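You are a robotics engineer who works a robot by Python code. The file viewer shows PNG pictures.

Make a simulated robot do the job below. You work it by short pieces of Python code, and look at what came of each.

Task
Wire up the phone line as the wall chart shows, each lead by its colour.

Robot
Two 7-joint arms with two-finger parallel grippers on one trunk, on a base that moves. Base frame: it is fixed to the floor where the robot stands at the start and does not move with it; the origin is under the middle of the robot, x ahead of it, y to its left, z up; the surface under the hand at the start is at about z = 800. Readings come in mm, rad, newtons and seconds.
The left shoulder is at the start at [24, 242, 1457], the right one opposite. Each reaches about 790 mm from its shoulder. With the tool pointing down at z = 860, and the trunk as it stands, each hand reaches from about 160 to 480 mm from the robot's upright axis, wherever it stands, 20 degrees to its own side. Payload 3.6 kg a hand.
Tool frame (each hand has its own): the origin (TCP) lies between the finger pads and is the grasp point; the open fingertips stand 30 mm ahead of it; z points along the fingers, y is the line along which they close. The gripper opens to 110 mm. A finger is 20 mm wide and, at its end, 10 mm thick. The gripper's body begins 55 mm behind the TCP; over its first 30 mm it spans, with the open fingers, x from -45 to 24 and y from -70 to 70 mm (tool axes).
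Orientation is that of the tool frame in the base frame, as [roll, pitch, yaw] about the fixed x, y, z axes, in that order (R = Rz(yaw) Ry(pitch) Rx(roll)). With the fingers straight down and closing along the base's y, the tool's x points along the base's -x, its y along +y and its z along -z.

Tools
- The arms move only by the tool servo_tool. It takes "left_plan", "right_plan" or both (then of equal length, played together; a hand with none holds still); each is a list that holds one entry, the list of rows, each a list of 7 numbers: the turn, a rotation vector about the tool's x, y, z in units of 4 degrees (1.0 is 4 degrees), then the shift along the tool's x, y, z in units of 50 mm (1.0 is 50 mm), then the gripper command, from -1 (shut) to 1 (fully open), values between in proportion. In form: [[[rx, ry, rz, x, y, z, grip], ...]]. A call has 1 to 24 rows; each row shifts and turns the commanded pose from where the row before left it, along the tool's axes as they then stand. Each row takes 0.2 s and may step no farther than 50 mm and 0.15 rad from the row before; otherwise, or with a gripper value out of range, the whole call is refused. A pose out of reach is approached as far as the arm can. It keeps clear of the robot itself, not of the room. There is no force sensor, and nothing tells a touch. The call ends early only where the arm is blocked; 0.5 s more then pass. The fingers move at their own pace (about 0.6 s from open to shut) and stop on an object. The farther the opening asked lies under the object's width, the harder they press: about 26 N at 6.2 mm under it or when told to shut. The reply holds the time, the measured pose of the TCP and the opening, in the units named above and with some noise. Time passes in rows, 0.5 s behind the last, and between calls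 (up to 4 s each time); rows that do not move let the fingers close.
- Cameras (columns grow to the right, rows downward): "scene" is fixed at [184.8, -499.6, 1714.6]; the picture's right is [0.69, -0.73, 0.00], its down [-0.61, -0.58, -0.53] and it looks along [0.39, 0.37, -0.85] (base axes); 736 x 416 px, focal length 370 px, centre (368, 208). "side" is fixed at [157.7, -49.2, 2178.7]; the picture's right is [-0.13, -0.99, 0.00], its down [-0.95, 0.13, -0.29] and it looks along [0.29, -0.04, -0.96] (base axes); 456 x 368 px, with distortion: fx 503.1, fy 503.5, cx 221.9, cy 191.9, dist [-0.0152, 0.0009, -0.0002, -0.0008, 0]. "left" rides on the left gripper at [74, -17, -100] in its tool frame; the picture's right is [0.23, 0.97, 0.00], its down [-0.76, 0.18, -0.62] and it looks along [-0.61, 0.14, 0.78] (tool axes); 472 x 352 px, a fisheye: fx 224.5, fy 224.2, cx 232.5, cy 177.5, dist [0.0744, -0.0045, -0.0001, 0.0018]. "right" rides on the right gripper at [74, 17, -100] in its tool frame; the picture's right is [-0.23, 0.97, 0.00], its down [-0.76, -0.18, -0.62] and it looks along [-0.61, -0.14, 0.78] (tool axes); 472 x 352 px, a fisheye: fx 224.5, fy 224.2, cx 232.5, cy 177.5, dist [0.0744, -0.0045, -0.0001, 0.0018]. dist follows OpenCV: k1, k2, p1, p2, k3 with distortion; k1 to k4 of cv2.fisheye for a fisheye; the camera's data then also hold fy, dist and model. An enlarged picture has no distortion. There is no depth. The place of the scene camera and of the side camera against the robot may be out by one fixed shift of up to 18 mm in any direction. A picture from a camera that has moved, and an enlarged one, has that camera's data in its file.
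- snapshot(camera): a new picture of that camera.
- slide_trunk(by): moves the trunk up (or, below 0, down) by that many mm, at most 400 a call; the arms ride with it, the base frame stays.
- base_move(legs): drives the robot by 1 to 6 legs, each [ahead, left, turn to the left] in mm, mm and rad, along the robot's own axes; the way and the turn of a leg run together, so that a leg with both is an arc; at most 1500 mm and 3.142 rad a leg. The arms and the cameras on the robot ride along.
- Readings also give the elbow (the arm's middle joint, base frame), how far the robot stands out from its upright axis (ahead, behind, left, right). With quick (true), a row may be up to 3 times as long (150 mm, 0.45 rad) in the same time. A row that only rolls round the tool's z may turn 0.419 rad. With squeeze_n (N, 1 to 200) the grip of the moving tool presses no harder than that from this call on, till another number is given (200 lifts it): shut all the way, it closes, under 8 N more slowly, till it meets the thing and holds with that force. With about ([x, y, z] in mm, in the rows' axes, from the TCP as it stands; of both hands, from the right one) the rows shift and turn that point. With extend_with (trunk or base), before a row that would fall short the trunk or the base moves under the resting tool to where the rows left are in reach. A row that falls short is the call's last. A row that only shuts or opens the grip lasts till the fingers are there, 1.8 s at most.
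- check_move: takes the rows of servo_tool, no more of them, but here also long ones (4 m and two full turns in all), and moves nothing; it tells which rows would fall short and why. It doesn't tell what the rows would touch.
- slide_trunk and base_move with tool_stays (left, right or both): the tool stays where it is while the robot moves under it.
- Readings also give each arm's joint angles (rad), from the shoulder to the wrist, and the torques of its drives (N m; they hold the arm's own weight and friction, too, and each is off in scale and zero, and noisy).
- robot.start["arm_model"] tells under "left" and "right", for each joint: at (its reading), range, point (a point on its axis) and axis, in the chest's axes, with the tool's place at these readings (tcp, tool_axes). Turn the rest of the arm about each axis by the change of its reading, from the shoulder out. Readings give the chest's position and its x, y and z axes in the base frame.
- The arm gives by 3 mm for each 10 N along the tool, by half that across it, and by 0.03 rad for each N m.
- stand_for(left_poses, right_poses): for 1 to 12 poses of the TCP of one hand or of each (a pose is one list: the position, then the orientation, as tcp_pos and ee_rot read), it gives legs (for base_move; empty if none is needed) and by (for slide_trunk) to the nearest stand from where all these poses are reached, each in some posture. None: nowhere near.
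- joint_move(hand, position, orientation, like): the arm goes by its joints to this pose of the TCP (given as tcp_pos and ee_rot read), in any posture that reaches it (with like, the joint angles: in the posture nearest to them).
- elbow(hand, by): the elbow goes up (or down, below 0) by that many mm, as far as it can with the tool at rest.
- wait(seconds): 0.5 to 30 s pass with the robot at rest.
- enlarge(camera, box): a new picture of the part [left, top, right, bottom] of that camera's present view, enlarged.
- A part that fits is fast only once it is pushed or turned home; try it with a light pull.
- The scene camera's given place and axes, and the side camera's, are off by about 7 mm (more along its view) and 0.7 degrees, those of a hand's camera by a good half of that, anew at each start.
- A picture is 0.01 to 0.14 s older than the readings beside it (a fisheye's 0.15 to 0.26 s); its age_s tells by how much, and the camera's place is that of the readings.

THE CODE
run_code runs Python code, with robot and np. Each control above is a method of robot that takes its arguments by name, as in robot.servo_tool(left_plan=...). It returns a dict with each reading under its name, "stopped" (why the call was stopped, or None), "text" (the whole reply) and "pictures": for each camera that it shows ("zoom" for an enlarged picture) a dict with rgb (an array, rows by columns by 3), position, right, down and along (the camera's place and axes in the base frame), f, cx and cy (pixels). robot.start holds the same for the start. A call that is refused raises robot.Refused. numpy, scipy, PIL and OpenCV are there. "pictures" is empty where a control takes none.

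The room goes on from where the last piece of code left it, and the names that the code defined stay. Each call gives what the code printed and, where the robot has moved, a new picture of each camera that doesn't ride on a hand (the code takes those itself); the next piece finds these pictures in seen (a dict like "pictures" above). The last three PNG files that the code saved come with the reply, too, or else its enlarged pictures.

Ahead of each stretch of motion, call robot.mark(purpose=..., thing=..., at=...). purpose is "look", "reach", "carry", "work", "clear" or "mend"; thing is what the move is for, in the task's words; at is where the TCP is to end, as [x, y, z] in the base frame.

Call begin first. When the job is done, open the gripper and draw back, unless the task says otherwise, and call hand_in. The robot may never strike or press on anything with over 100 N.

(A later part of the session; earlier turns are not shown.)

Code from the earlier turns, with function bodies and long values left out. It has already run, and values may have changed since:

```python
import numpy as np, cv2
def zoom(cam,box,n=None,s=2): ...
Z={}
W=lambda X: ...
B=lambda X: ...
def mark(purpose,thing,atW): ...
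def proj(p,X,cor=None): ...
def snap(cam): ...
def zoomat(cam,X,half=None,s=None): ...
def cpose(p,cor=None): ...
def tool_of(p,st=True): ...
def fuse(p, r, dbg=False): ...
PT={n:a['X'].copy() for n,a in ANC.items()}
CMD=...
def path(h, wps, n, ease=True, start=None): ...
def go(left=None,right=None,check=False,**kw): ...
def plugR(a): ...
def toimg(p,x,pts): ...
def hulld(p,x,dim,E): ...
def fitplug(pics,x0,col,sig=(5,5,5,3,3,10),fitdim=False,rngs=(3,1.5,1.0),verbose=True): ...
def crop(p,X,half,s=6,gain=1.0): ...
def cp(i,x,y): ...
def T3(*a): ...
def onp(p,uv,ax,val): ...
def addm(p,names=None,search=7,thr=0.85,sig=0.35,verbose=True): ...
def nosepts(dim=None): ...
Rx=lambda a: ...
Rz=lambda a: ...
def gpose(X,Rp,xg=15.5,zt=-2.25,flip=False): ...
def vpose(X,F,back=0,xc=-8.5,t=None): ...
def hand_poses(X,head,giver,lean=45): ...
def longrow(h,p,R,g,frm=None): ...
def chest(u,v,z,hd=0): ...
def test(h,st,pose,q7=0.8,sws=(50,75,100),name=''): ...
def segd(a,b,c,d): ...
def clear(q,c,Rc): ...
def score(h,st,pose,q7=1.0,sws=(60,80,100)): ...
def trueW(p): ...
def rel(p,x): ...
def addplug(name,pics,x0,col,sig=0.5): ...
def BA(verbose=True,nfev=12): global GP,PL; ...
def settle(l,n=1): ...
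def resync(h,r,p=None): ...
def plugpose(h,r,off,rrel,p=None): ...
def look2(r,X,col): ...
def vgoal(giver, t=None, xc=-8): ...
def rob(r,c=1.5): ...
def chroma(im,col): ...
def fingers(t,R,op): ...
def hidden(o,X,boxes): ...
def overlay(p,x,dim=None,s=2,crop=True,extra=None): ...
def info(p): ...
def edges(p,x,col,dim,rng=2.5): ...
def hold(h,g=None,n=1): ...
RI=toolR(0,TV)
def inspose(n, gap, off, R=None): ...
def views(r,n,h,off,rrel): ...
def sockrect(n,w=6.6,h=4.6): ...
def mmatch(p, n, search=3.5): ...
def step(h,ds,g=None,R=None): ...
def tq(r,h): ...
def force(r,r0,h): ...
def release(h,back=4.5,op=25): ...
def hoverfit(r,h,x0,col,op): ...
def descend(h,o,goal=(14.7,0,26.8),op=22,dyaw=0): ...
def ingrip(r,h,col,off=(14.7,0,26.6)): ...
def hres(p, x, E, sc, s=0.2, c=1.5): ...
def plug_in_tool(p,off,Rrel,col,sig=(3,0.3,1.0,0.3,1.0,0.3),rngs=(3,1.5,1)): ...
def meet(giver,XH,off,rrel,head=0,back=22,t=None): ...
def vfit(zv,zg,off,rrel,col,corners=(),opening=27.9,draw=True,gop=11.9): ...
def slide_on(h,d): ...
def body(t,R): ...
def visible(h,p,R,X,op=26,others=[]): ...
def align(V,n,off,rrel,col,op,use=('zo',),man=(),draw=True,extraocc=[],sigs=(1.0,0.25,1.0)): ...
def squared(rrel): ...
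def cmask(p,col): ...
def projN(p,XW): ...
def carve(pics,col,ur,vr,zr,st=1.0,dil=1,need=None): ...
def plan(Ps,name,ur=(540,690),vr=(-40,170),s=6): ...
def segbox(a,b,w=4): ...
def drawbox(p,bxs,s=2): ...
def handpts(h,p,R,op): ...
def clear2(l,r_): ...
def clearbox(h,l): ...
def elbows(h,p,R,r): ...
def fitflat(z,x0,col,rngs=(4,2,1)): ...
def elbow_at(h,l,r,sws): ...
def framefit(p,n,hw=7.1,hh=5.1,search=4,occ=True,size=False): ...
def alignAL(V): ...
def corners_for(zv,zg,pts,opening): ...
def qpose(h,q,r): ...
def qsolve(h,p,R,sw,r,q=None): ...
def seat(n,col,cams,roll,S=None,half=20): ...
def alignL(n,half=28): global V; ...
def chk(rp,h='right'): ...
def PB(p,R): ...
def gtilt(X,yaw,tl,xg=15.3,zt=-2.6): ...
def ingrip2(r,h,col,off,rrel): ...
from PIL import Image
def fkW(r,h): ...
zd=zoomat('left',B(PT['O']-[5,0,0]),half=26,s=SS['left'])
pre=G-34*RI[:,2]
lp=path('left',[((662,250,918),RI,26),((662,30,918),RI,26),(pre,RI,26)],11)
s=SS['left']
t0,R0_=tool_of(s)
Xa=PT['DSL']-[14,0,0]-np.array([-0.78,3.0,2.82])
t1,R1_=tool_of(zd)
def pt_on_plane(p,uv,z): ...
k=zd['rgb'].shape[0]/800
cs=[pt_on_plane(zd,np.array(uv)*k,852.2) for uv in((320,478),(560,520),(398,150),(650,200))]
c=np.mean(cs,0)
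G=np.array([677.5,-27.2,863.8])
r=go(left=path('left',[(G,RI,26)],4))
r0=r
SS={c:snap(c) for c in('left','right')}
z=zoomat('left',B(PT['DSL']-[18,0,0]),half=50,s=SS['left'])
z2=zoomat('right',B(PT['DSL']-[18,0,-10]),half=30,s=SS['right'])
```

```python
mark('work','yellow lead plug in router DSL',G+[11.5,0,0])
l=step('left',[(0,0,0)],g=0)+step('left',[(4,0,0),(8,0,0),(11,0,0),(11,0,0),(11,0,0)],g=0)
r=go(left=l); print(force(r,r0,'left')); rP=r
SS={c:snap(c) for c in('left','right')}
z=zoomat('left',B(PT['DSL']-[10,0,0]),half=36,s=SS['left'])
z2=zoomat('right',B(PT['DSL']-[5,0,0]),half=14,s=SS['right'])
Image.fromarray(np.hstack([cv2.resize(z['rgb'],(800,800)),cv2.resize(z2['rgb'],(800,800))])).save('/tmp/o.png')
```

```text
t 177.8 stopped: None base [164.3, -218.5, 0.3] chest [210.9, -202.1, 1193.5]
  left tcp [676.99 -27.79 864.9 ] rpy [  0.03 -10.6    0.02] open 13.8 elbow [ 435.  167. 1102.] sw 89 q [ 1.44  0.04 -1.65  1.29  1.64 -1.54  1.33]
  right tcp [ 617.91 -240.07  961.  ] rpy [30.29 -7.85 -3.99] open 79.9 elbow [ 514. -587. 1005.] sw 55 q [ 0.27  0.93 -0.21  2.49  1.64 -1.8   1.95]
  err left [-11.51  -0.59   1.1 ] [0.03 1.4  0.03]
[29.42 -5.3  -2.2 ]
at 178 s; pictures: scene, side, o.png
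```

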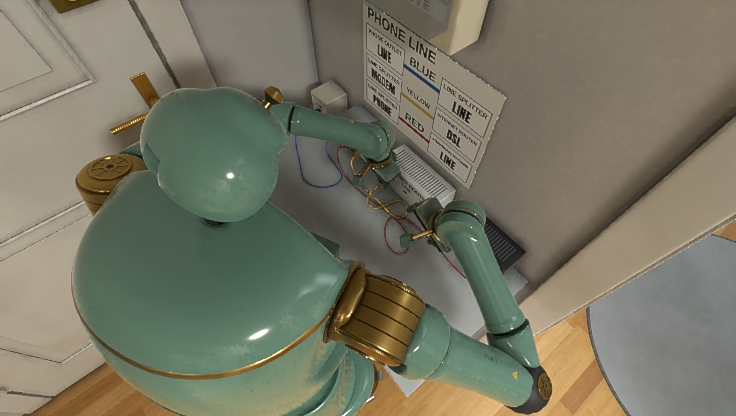

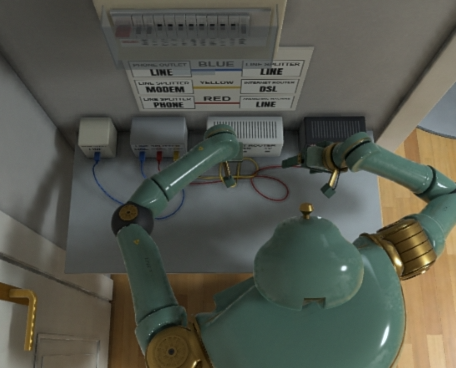

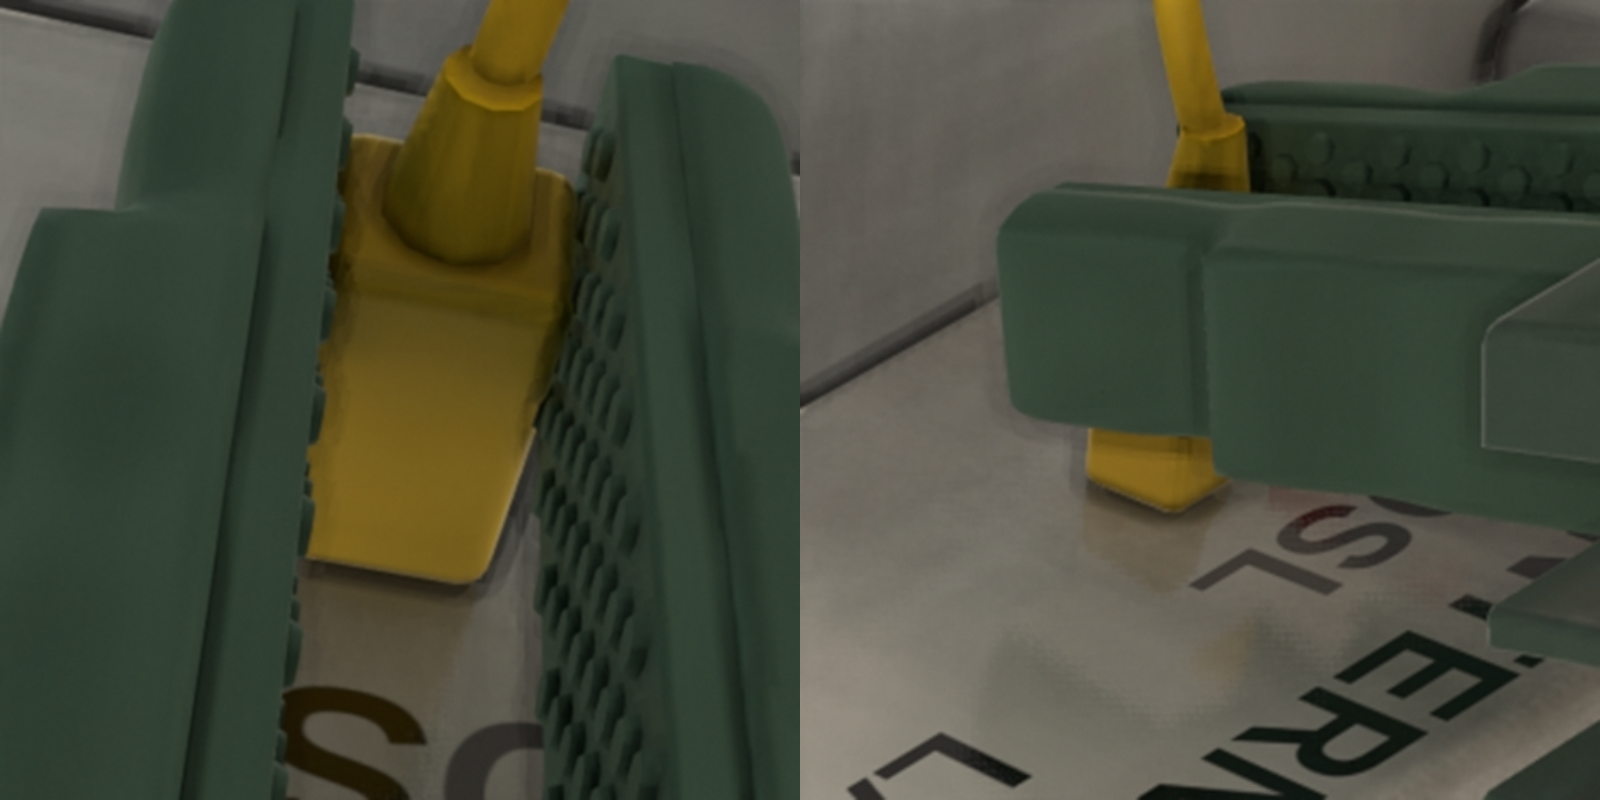

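```python
zP=z2
mark('work','yellow lead plug in router DSL',CMD['left'][0]+[-13,0,0])
r=go(left=step('left',[(-5,0,0),(-10,0,0),(-13,0,0),(-13,0,0)])); print(force(r,r0,'left'),force(r,rP,'left'))
SS={c:snap(c) for c in('left','right')}
print(W(tool_of(SS['left'])[0]),CMD['left'][0])
z2=zoomat('right',B(PT['DSL']-[5,0,0]),half=14,s=SS['right'])
Image.fromarray(np.hstack([cv2.resize(zP['rgb'],(800,800)),cv2.resize(z2['rgb'],(800,800))])).save('/tmp/o.png')
```

```text
t 178.7 stopped: None base [165.0, -218.7, 0.298] chest [215.7, -202.7, 1193.2]
  left tcp [675.99 -27.12 864.4 ] rpy [  0.15 -11.92   0.13] open 13.8 elbow [ 436.  173. 1102.] sw 89 q [ 1.44  0.07 -1.65  1.35  1.6  -1.53  1.37]
  right tcp [ 620.84 -239.37  960.2 ] rpy [30.29 -7.51 -4.11] open 79.9 elbow [ 509. -586. 1008.] sw 55 q [ 0.27  0.93 -0.21  2.49  1.64 -1.8   1.95]
  err left [0.49 0.08 0.6 ] [0.15 0.08 0.16]
[ 0.34 -5.47 -3.35] [-28.25  -0.2   -1.41]
[675.14 -26.55 865.33] [675.5 -27.2 863.8]
at 179 s; pictures: scene, side, o.png
```

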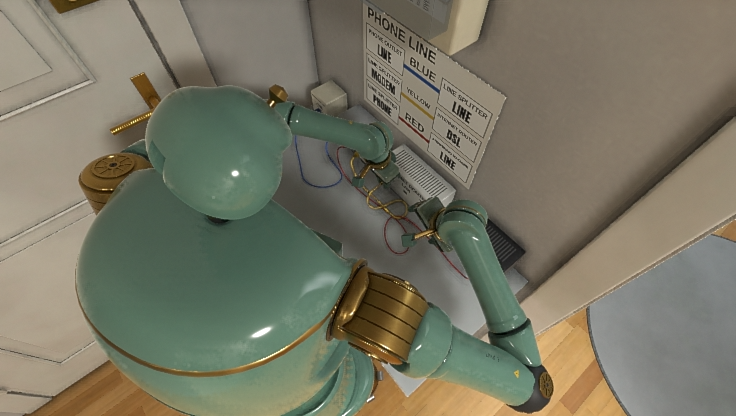

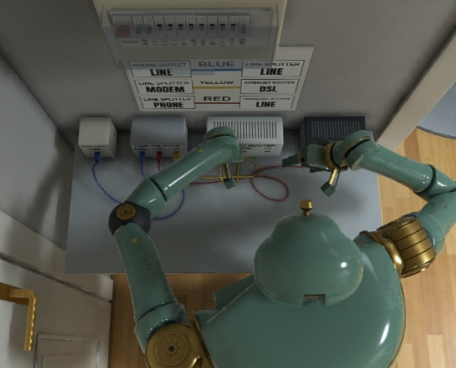

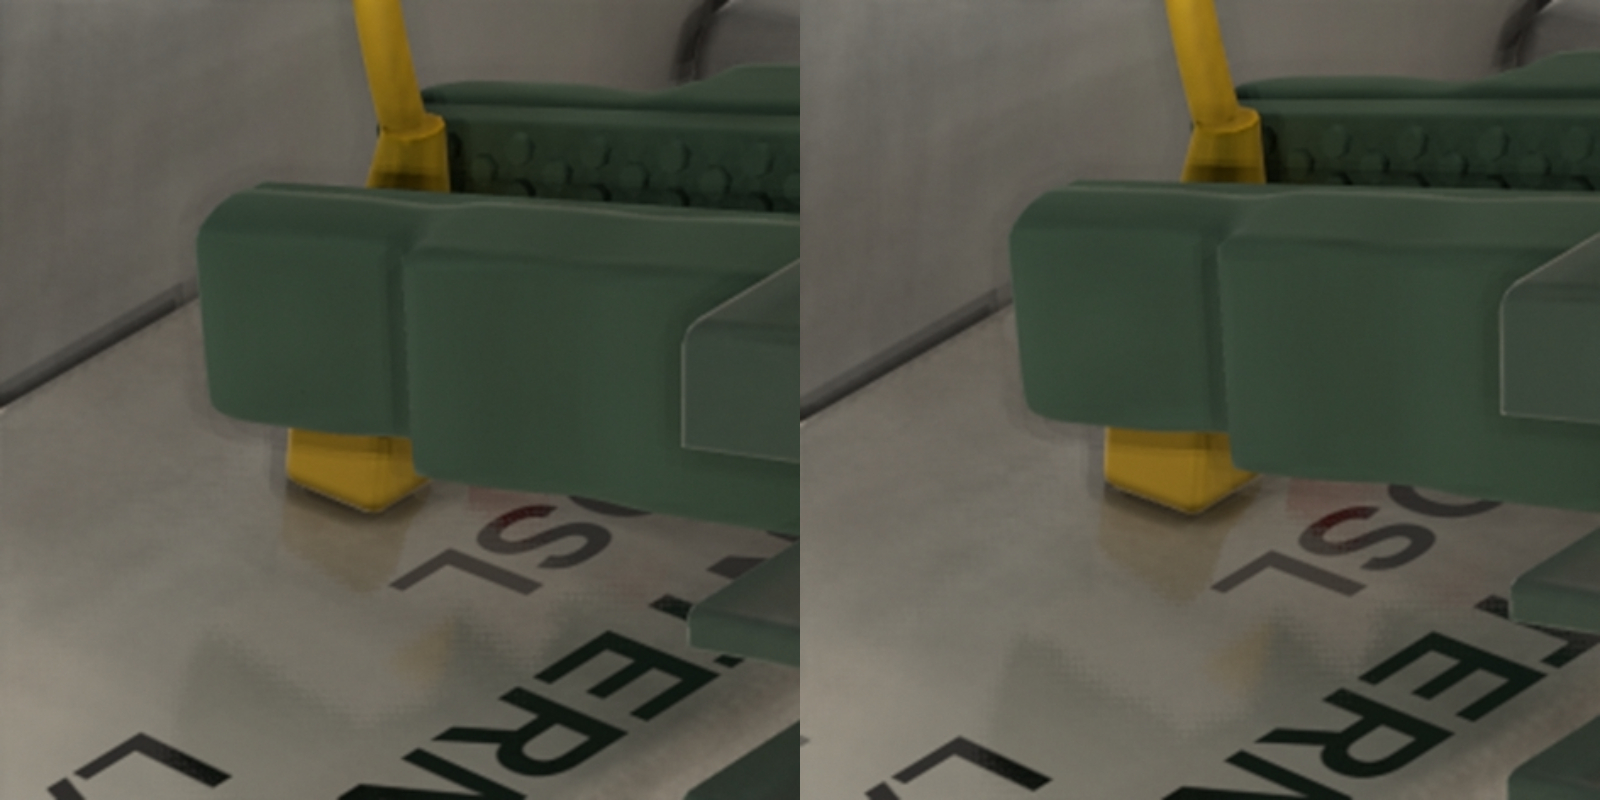

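```python
mark('work','yellow lead plug in router DSL',CMD['left'][0]+[-2,0,0])
r=go(left=step('left',[(-2,0,0)])); print(force(r,r0,'left'),force(r,rP,'left'))
SS={c:snap(c) for c in('left','right')}
print(W(tool_of(SS['left'])[0]),CMD['left'][0])
z3=zoomat('right',B(PT['DSL']-[5,0,0]),half=14,s=SS['right'])
Image.fromarray(np.hstack([cv2.resize(z2['rgb'],(800,800)),cv2.resize(z3['rgb'],(800,800))])).save('/tmp/o.png')
```

```text
t 179.2 stopped: None base [164.8, -218.6, 0.3] chest [216.2, -203.0, 1193.2]
  left tcp [675.68 -27.06 864.2 ] rpy [  0.09 -12.15   0.19] open 13.8 elbow [ 433.  175. 1102.] sw 90 q [ 1.44  0.07 -1.66  1.36  1.59 -1.53  1.38]
  right tcp [ 621.15 -239.43  960.  ] rpy [30.29 -7.51 -4.11] open 79.9 elbow [ 509. -586. 1008.] sw 55 q [ 0.27  0.93 -0.21  2.49  1.64 -1.8   1.95]
  err left [2.18 0.14 0.4 ] [ 0.09 -0.15  0.21]
[-8.98 -2.43 -2.63] [-37.41   2.84  -0.73]
[676.27 -26.65 864.57] [673.5 -27.2 863.8]
at 179 s; pictures: scene, side, o.png
```

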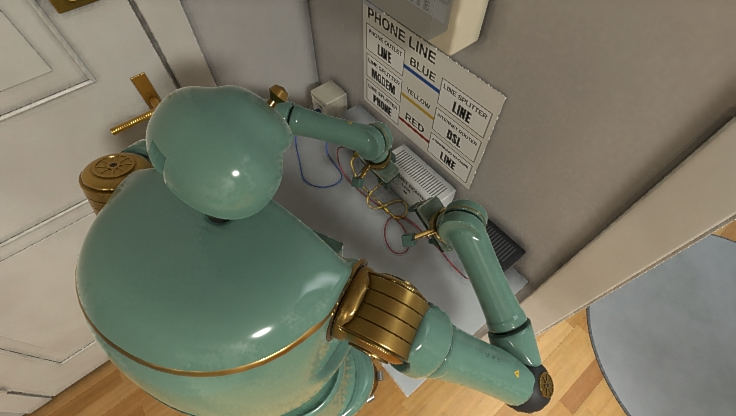

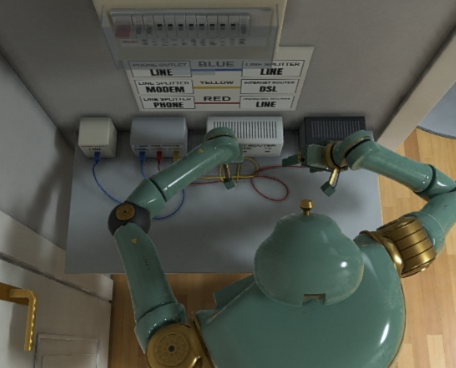

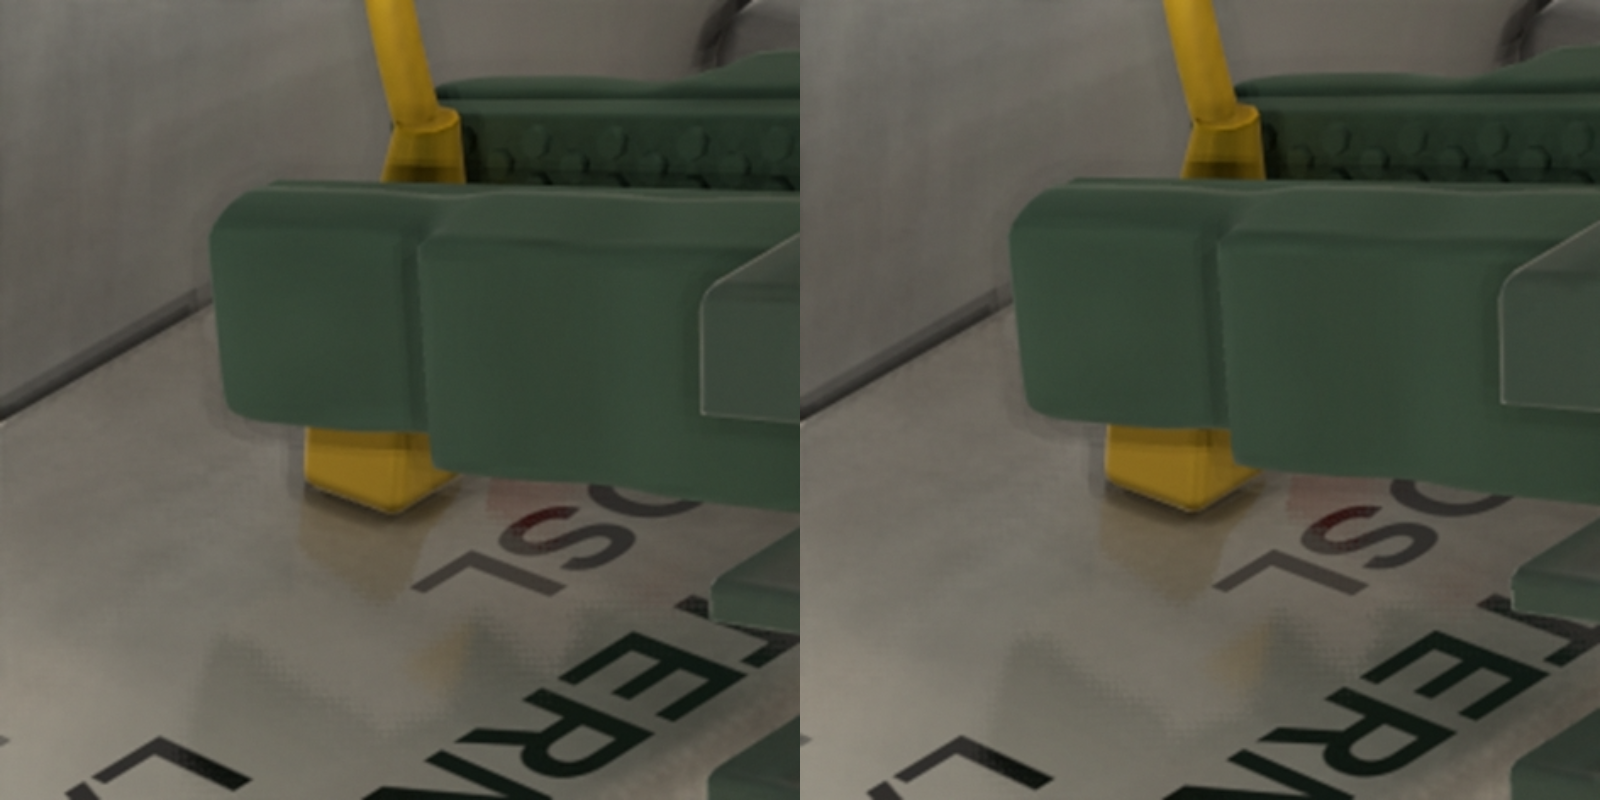

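```python
mark('work','yellow lead plug in router DSL',CMD['left'][0]+[11.5,0,0])
r=go(left=step('left',[(6,0,0),(11.5,0,0),(11.5,0,0),(11.5,0,0)]))
l=step('left',[(-4,0,0),(-8,0,0)])+step('left',[(-8,0,0)],g=26)
p=l[-1][0]; up=p-36*RI[:,2]; endL=np.array([615,110,985.])
l=l+path('left',[(up,RI,26)],3,ease=False,start=l[-1])
l=l+path('left',[(up+[-14,15,32],RI,36),(endL,RI,80)],7,start=l[-1])
t=chk(l,'left'); print(t, clearbox('left',l), clear2(l,[CMD['right']]*len(l)))
elbow_at('left',l[-3:],r,[70,89])
if t.startswith('every'):
    mark('clear','yellow lead plug in router DSL',endL)
    r=go(left=l)
SS={c:snap(c) for c in('left','right','side','scene')}
Image.fromarray(np.hstack([cv2.resize(SS[c]['rgb'],None,fx=2,fy=2) for c in('left','right')])).save('/tmp/o2.png')
```

```text
t 180.0 stopped: None base [164.2, -218.5, 0.3] chest [212.0, -202.9, 1194.1]
  left tcp [676.58 -27.75 866.  ] rpy [  0.15 -10.94   0.08] open 13.8 elbow [ 436.  168. 1102.] sw 89 q [ 1.43  0.04 -1.65  1.3   1.63 -1.54  1.34]
  right tcp [ 617.19 -238.55  961.2 ] rpy [30.29 -7.73 -4.11] open 79.9 elbow [ 511. -583. 1006.] sw 55 q [ 0.27  0.93 -0.21  2.49  1.64 -1.8   1.95]
  err left [-8.42 -0.55  2.2 ] [0.14 1.06 0.11]
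every row is in reach [ 5.9  9.9  9.9 12.4 14.9 17.4 23.9 35.1 50.1 65.7 79.3 87.3 90.2] [101. 101. 101. 101. 101. 101. 106. 123. 146. 172. 197. 222. 235.]
70 ['375,254,1094', '360,271,1097', '352,279,1098']
89 ['378,271,1161', '362,287,1165', '353,295,1167']
t 183.2 stopped: None base [164.6, -218.6, 0.3] chest [215.8, -203.9, 1194.3]
  left tcp [612.98 109.95 987.1 ] rpy [ -0.38 -12.2    0.25] open 79.7 elbow [ 353.  299. 1181.] sw 92 q [ 1.67  0.56 -1.58  1.8   1.89 -1.68  1.33]
  right tcp [ 620.04 -240.18  960.2 ] rpy [30.34 -7.62 -3.99] open 79.9 elbow [ 511. -584. 1005.] sw 55 q [ 0.27  0.93 -0.21  2.49  1.64 -1.8   1.94]
  err left [-2.02 -0.05  2.1 ] [-0.37 -0.2   0.17]
at 183 s; pictures: scene, side, o2.png
```

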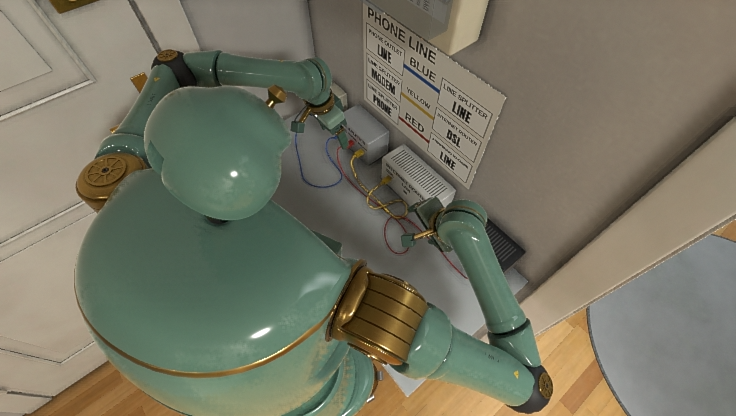

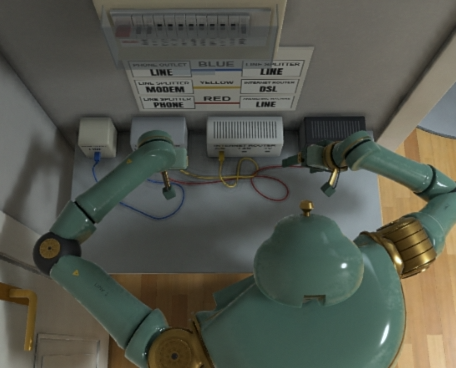

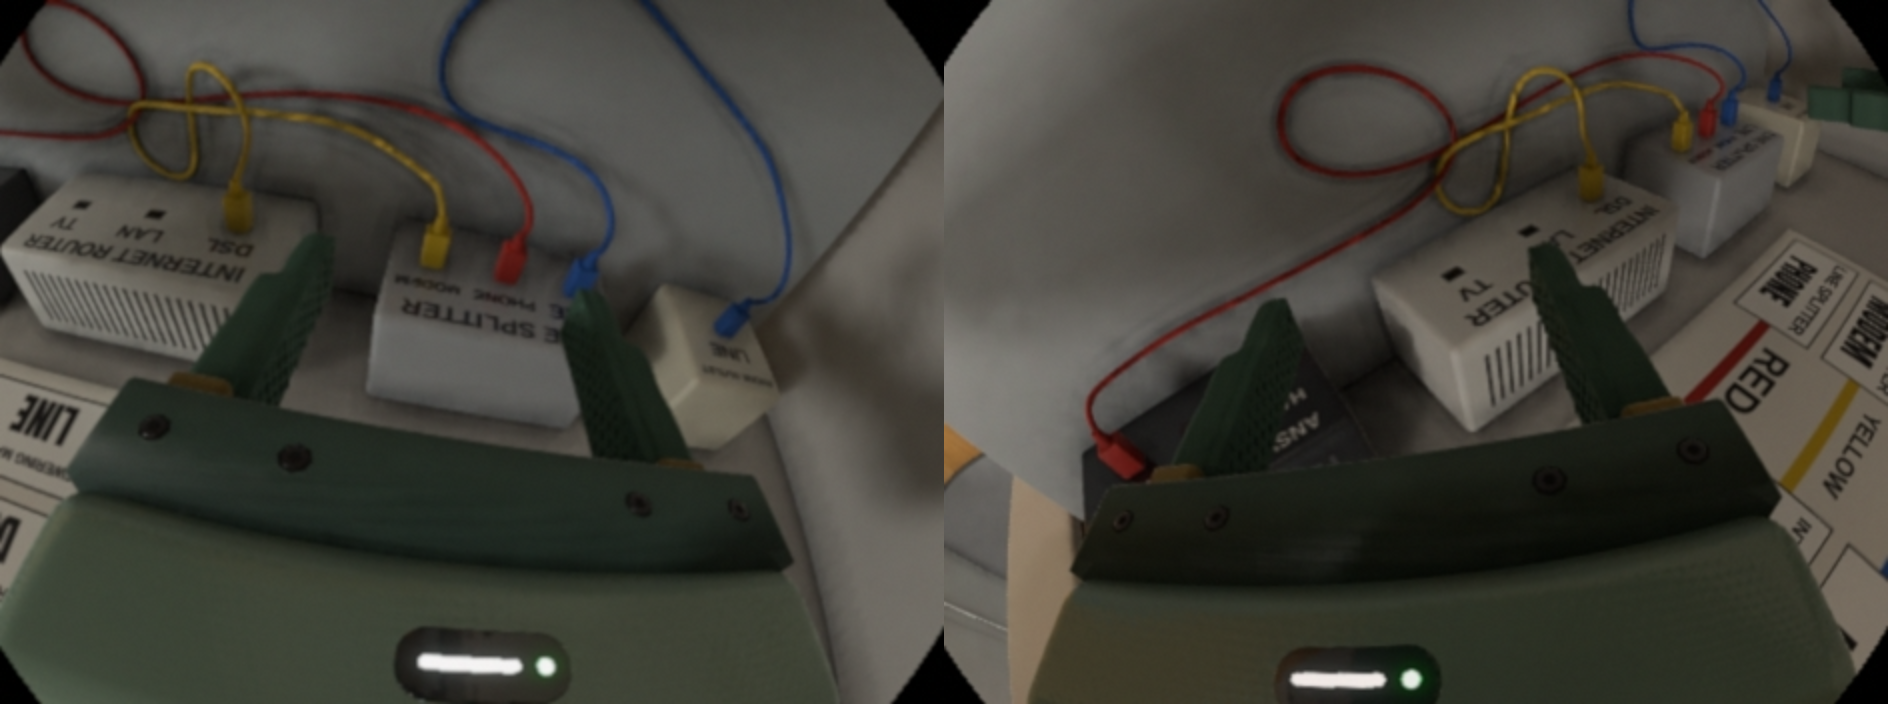

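```python
for n,col,cams in(('O','B',('left','right')),('SL','B',('right',)),('SP','R',('left','right')),('SM','Y',('left','right')),('DSL','Y',('left','right')),('AL','R',('right',))):
    try: _=seat(n,col,cams,90,SS)
    except Exception as e: print(n,e)
ims=[]
for n,c,h in(('O','right',5),('SL','right',6),('SP','right',7),('SM','right',8),('DSL','right',12),('AL','right',18)):
    z=zoomat(c,B(PT[n]-[8,0,0]),half=h,s=SS[c]); ims.append(cv2.resize(z['rgb'],(640,640),interpolation=cv2.INTER_CUBIC))
Image.fromarray(np.vstack([np.hstack(ims[:3]),np.hstack(ims[3:])])).save('/tmp/o.png')
zc=zoom('side',[100,45,330,125]); Image.fromarray(zc['rgb']).save('/tmp/o2.png')
zc=zoom('scene',[340,0,520,200]); Image.fromarray(zc['rgb']).save('/tmp/o3.png')
```

```text
O left gap 5.66 sd 1.83 shift [ 0.51 -0.41  0.  ] pitch -0.01 1 []
O right gap -0.18 sd 0.21 shift [ 1.12 -0.65  1.48] pitch 0.15 38 ['Ot']
SL right gap 0.0 sd 0.12 shift [1.23 0.84 0.87] pitch -0.65 83 ['St1', 'St2', 'St1', 'St2', 'St3', 'Su1', 'Su2', 'Su3']
SP left gap -0.68 sd 1.83 shift [-0.06 -0.   -0.05] pitch -0.0 7 []
SP right gap 0.04 sd 0.11 shift [1.15 0.78 0.76] pitch -0.36 82 ['St2', 'St1', 'St2', 'St3', 'Su1', 'Su2', 'Su3']
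SM left gap -0.72 sd 1.83 shift [-0.07 -0.   -0.05] pitch -0.0 8 []
SM right gap -0.16 sd 0.12 shift [1.24 0.99 0.7 ] pitch -0.48 79 ['St3', 'St1', 'St2', 'St3', 'Su1', 'Su2', 'Su3']
DSL left gap 0.62 sd 0.17 shift [-0.59 -3.91 -0.27] pitch -0.29 69 ['LAN', 'Rt1', 'Rt2', 'Ru2']
DSL right gap -0.19 sd 0.17 shift [1.01 1.27 0.77] pitch -0.51 70 ['Rt1', 'LAN', 'Rt1', 'Ru1', 'Ru2']
AL right gap 0.93 sd 1.6 shift [ 0.08 -0.69 -0.72] pitch -1.05 67 []
at 183 s; pictures: o.png, o2.png, o3.png
```

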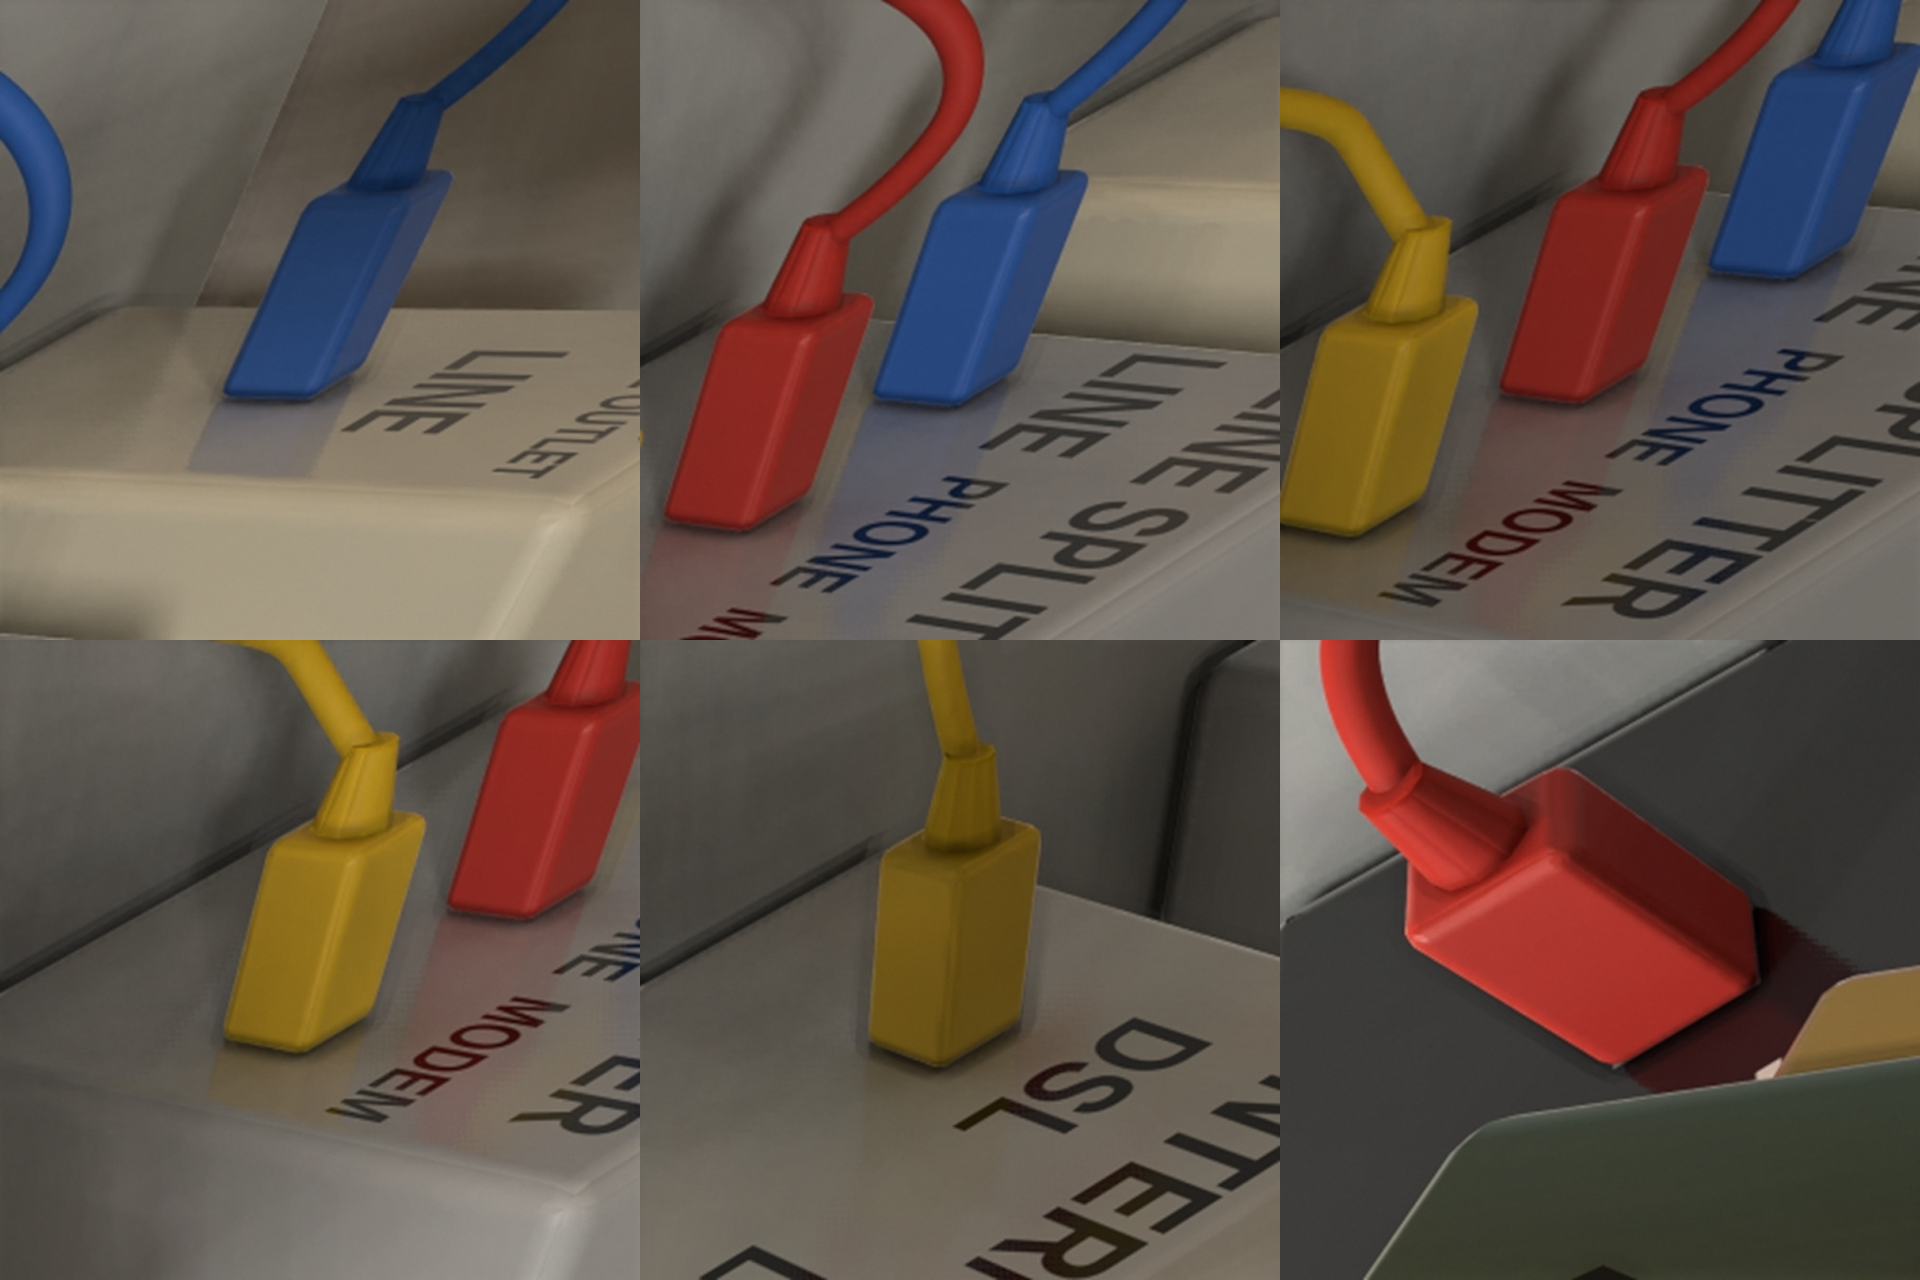

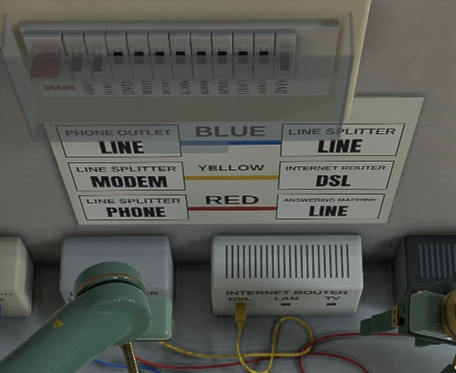

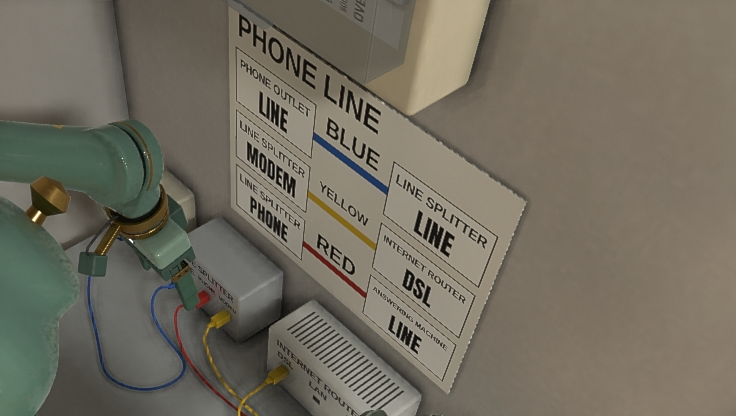

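```python
ims=[]
for X,h in((PT['AL']+[-1,0,5],7),(PT['AL']+[-10,0,0],45)):
    z=zoomat('right',B(X),half=h,s=SS['right']); a=z['rgb'].astype(float); a=(np.clip(a/200,0,1)**0.6*255).astype(np.uint8); ims.append(cv2.resize(a,(900,900),interpolation=cv2.INTER_CUBIC))
Image.fromarray(np.hstack(ims)).save('/tmp/o.png')
# earlier pictures that saw this plug
out=[]
for k,p in Z.items():
    try:
        u,v=proj(p,B(PT['AL']-[5,0,0])); H,Wd=p['rgb'].shape[:2]; o,Rc_=cpose(p); d=(Rc_.T@(B(PT['AL'])-o))[2]
        if d>0 and 0.1*Wd<u<0.9*Wd and 0.1*H<v<0.9*H and p['f']/d>3: out.append((k,p['cam'],round(p['f']/d,1),W(o).round()))
    except Exception as e: pass
for o in out[-30:]: print(o)
```

```text
('z192', 'right', np.float64(6.1), array([ 573., -366.,  966.]))
('z197', 'left', np.float64(3.5), array([555., 115., 992.]))
('z198', 'left', np.float64(3.5), array([555., 115., 992.]))
('z199', 'right', np.float64(6.3), array([ 582., -363.,  965.]))
('z204', 'left', np.float64(3.5), array([555., 115., 993.]))
('z205', 'right', np.float64(6.5), array([ 591., -365.,  966.]))
('z210', 'left', np.float64(3.6), array([554., 115., 993.]))
('z211', 'right', np.float64(6.7), array([ 600., -364.,  968.]))
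('z216', 'left', np.float64(3.6), array([550., 114., 993.]))
('z217', 'right', np.float64(6.7), array([ 597., -363.,  963.]))
('z222', 'left', np.float64(3.6), array([554., 114., 992.]))
('z223', 'right', np.float64(6.7), array([ 596., -364.,  964.]))
('z228', 'left', np.float64(3.5), array([555., 114., 992.]))
('z327', 'scene', np.float64(6.4), array([ 253., -479., 1707.]))
('z328', 'side', np.float64(5.4), array([ 171.,  -27., 2168.]))
('z404', 'right', np.float64(6.8), array([ 531., -269., 1043.]))
('z433', 'right', np.float64(6.0), array([ 530., -269., 1043.]))
('z440', 'right', np.float64(7.7), array([ 530., -269., 1043.]))
('z441', 'right', np.float64(7.7), array([ 530., -269., 1043.]))
('z442', 'right', np.float64(3.2), array([ 530., -269., 1043.]))
at 183 s; pictures: o.png
```

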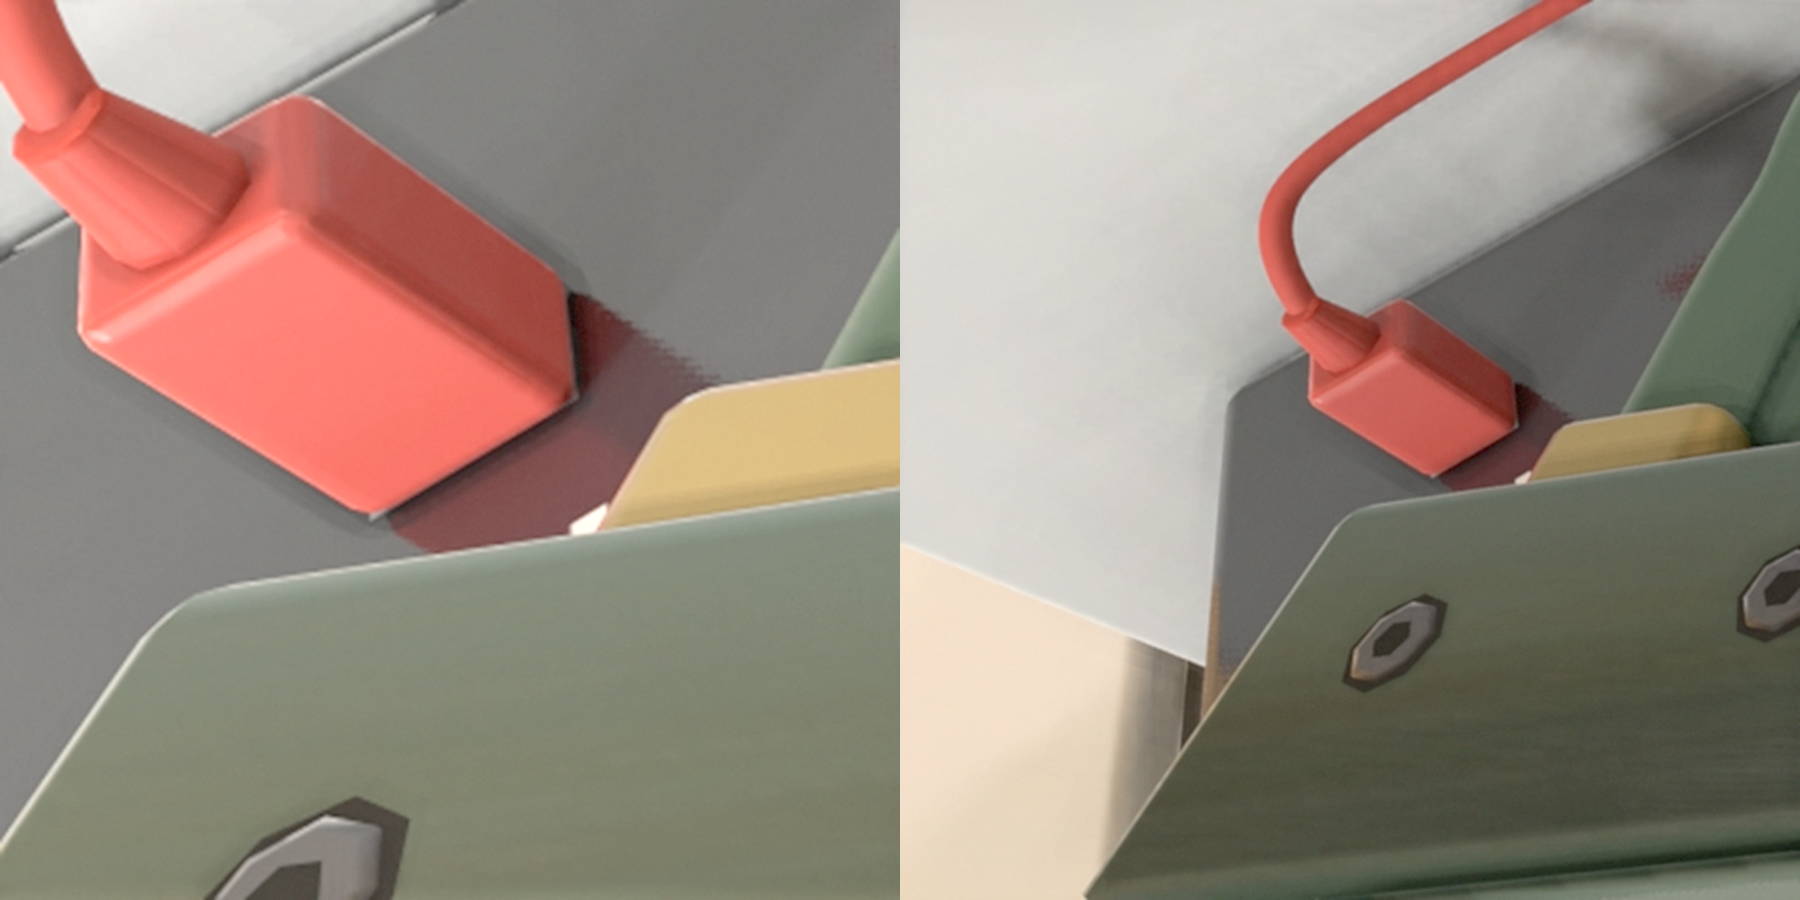

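```python
ims=[]
for k in('z210','z216','z222','z228'):
    p=Z[k]; u,v=proj(p,B(PT['AL']-[8,0,0])); a=p['rgb']; u=int(u); v=int(v); h=70
    c=a[max(0,v-h):v+h,max(0,u-h):u+h].astype(float); c=(np.clip(c/200,0,1)**0.6*255).astype(np.uint8); ims.append(cv2.resize(c,(490,490),interpolation=cv2.INTER_CUBIC))
ims2=[]
for n,c in(('SP','left'),('SM','left'),('O','left'),('DSL','left')):
    z=zoomat(c,B(PT[n]-[8,0,0]),half=16,s=SS[c]); a=z['rgb'].astype(float); a=(np.clip(a/200,0,1)**0.6*255).astype(np.uint8); ims2.append(cv2.resize(a,(490,490),interpolation=cv2.INTER_CUBIC))
Image.fromarray(np.vstack([np.hstack(ims),np.hstack(ims2)])).save('/tmp/o.png')
```

```text
at 183 s; pictures: o.png
```

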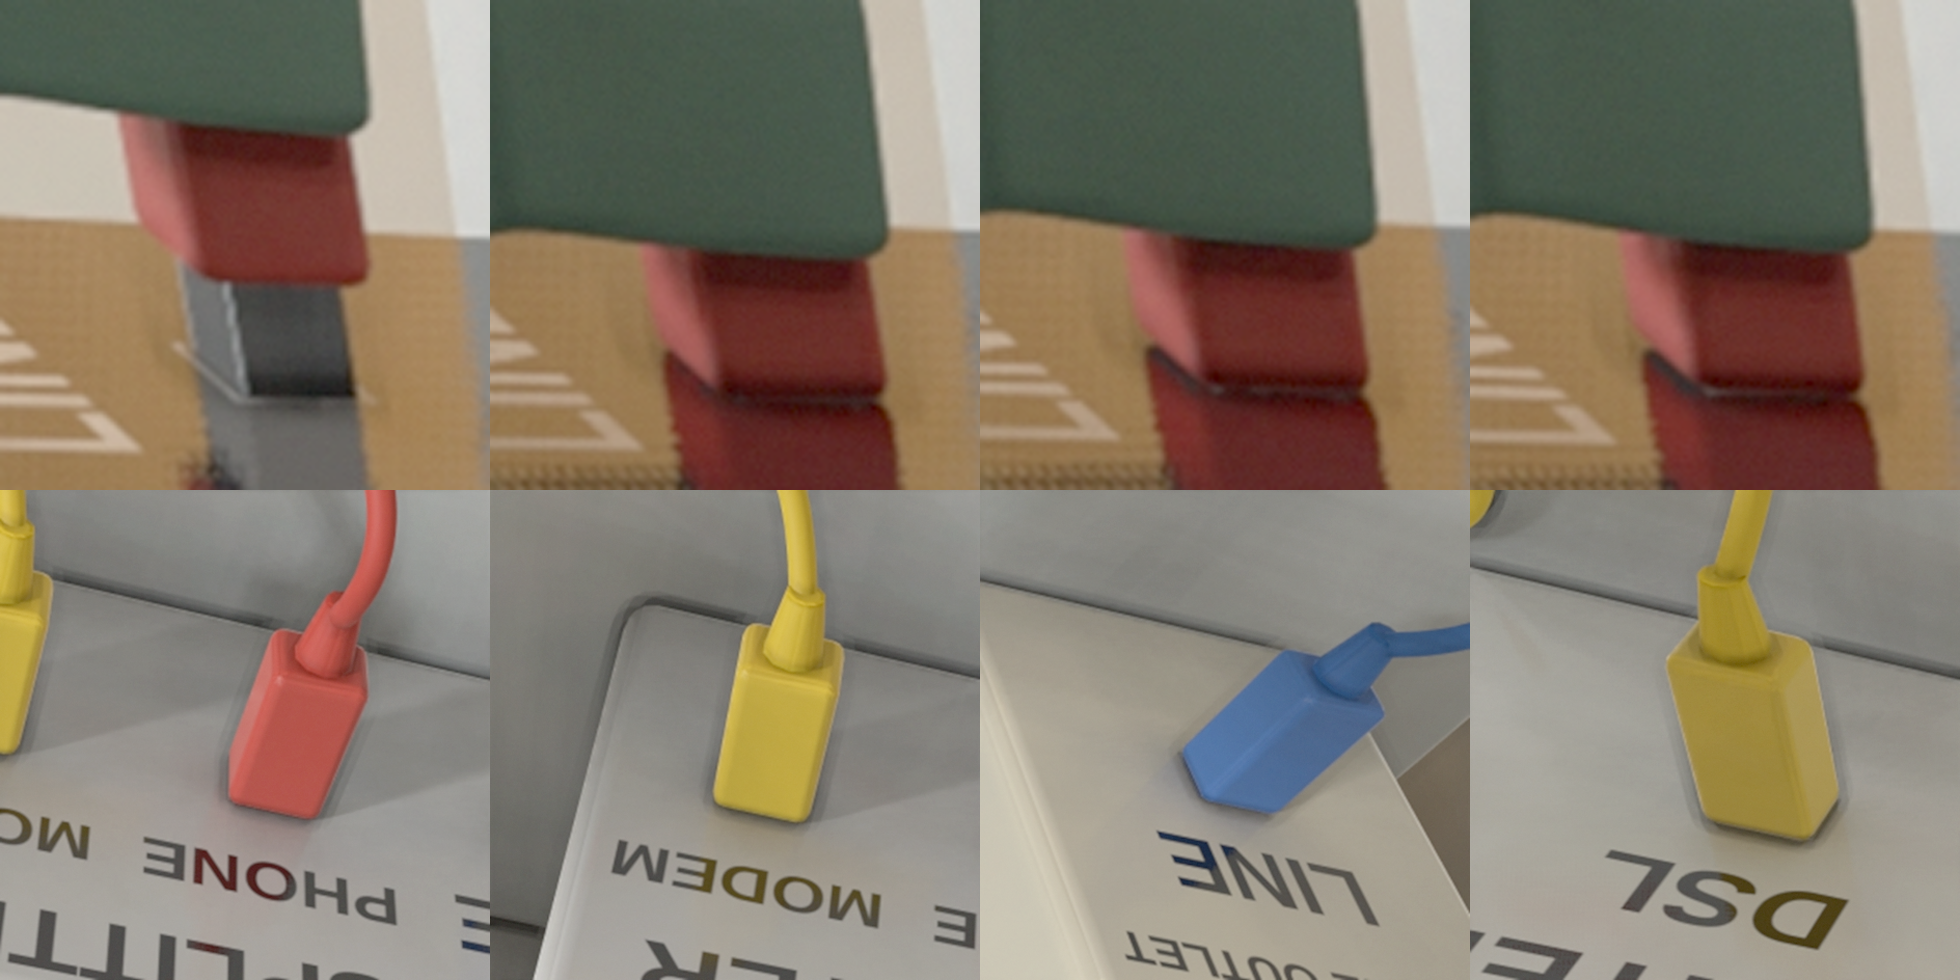

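```python
print(step.__code__.co_filename, seat.__code__.co_filename, fkW.__code__.co_filename)
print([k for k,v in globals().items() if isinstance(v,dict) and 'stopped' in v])
```

```text
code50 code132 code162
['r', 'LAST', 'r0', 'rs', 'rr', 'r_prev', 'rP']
at 183 s; pictures: none, as the robot has not moved
```

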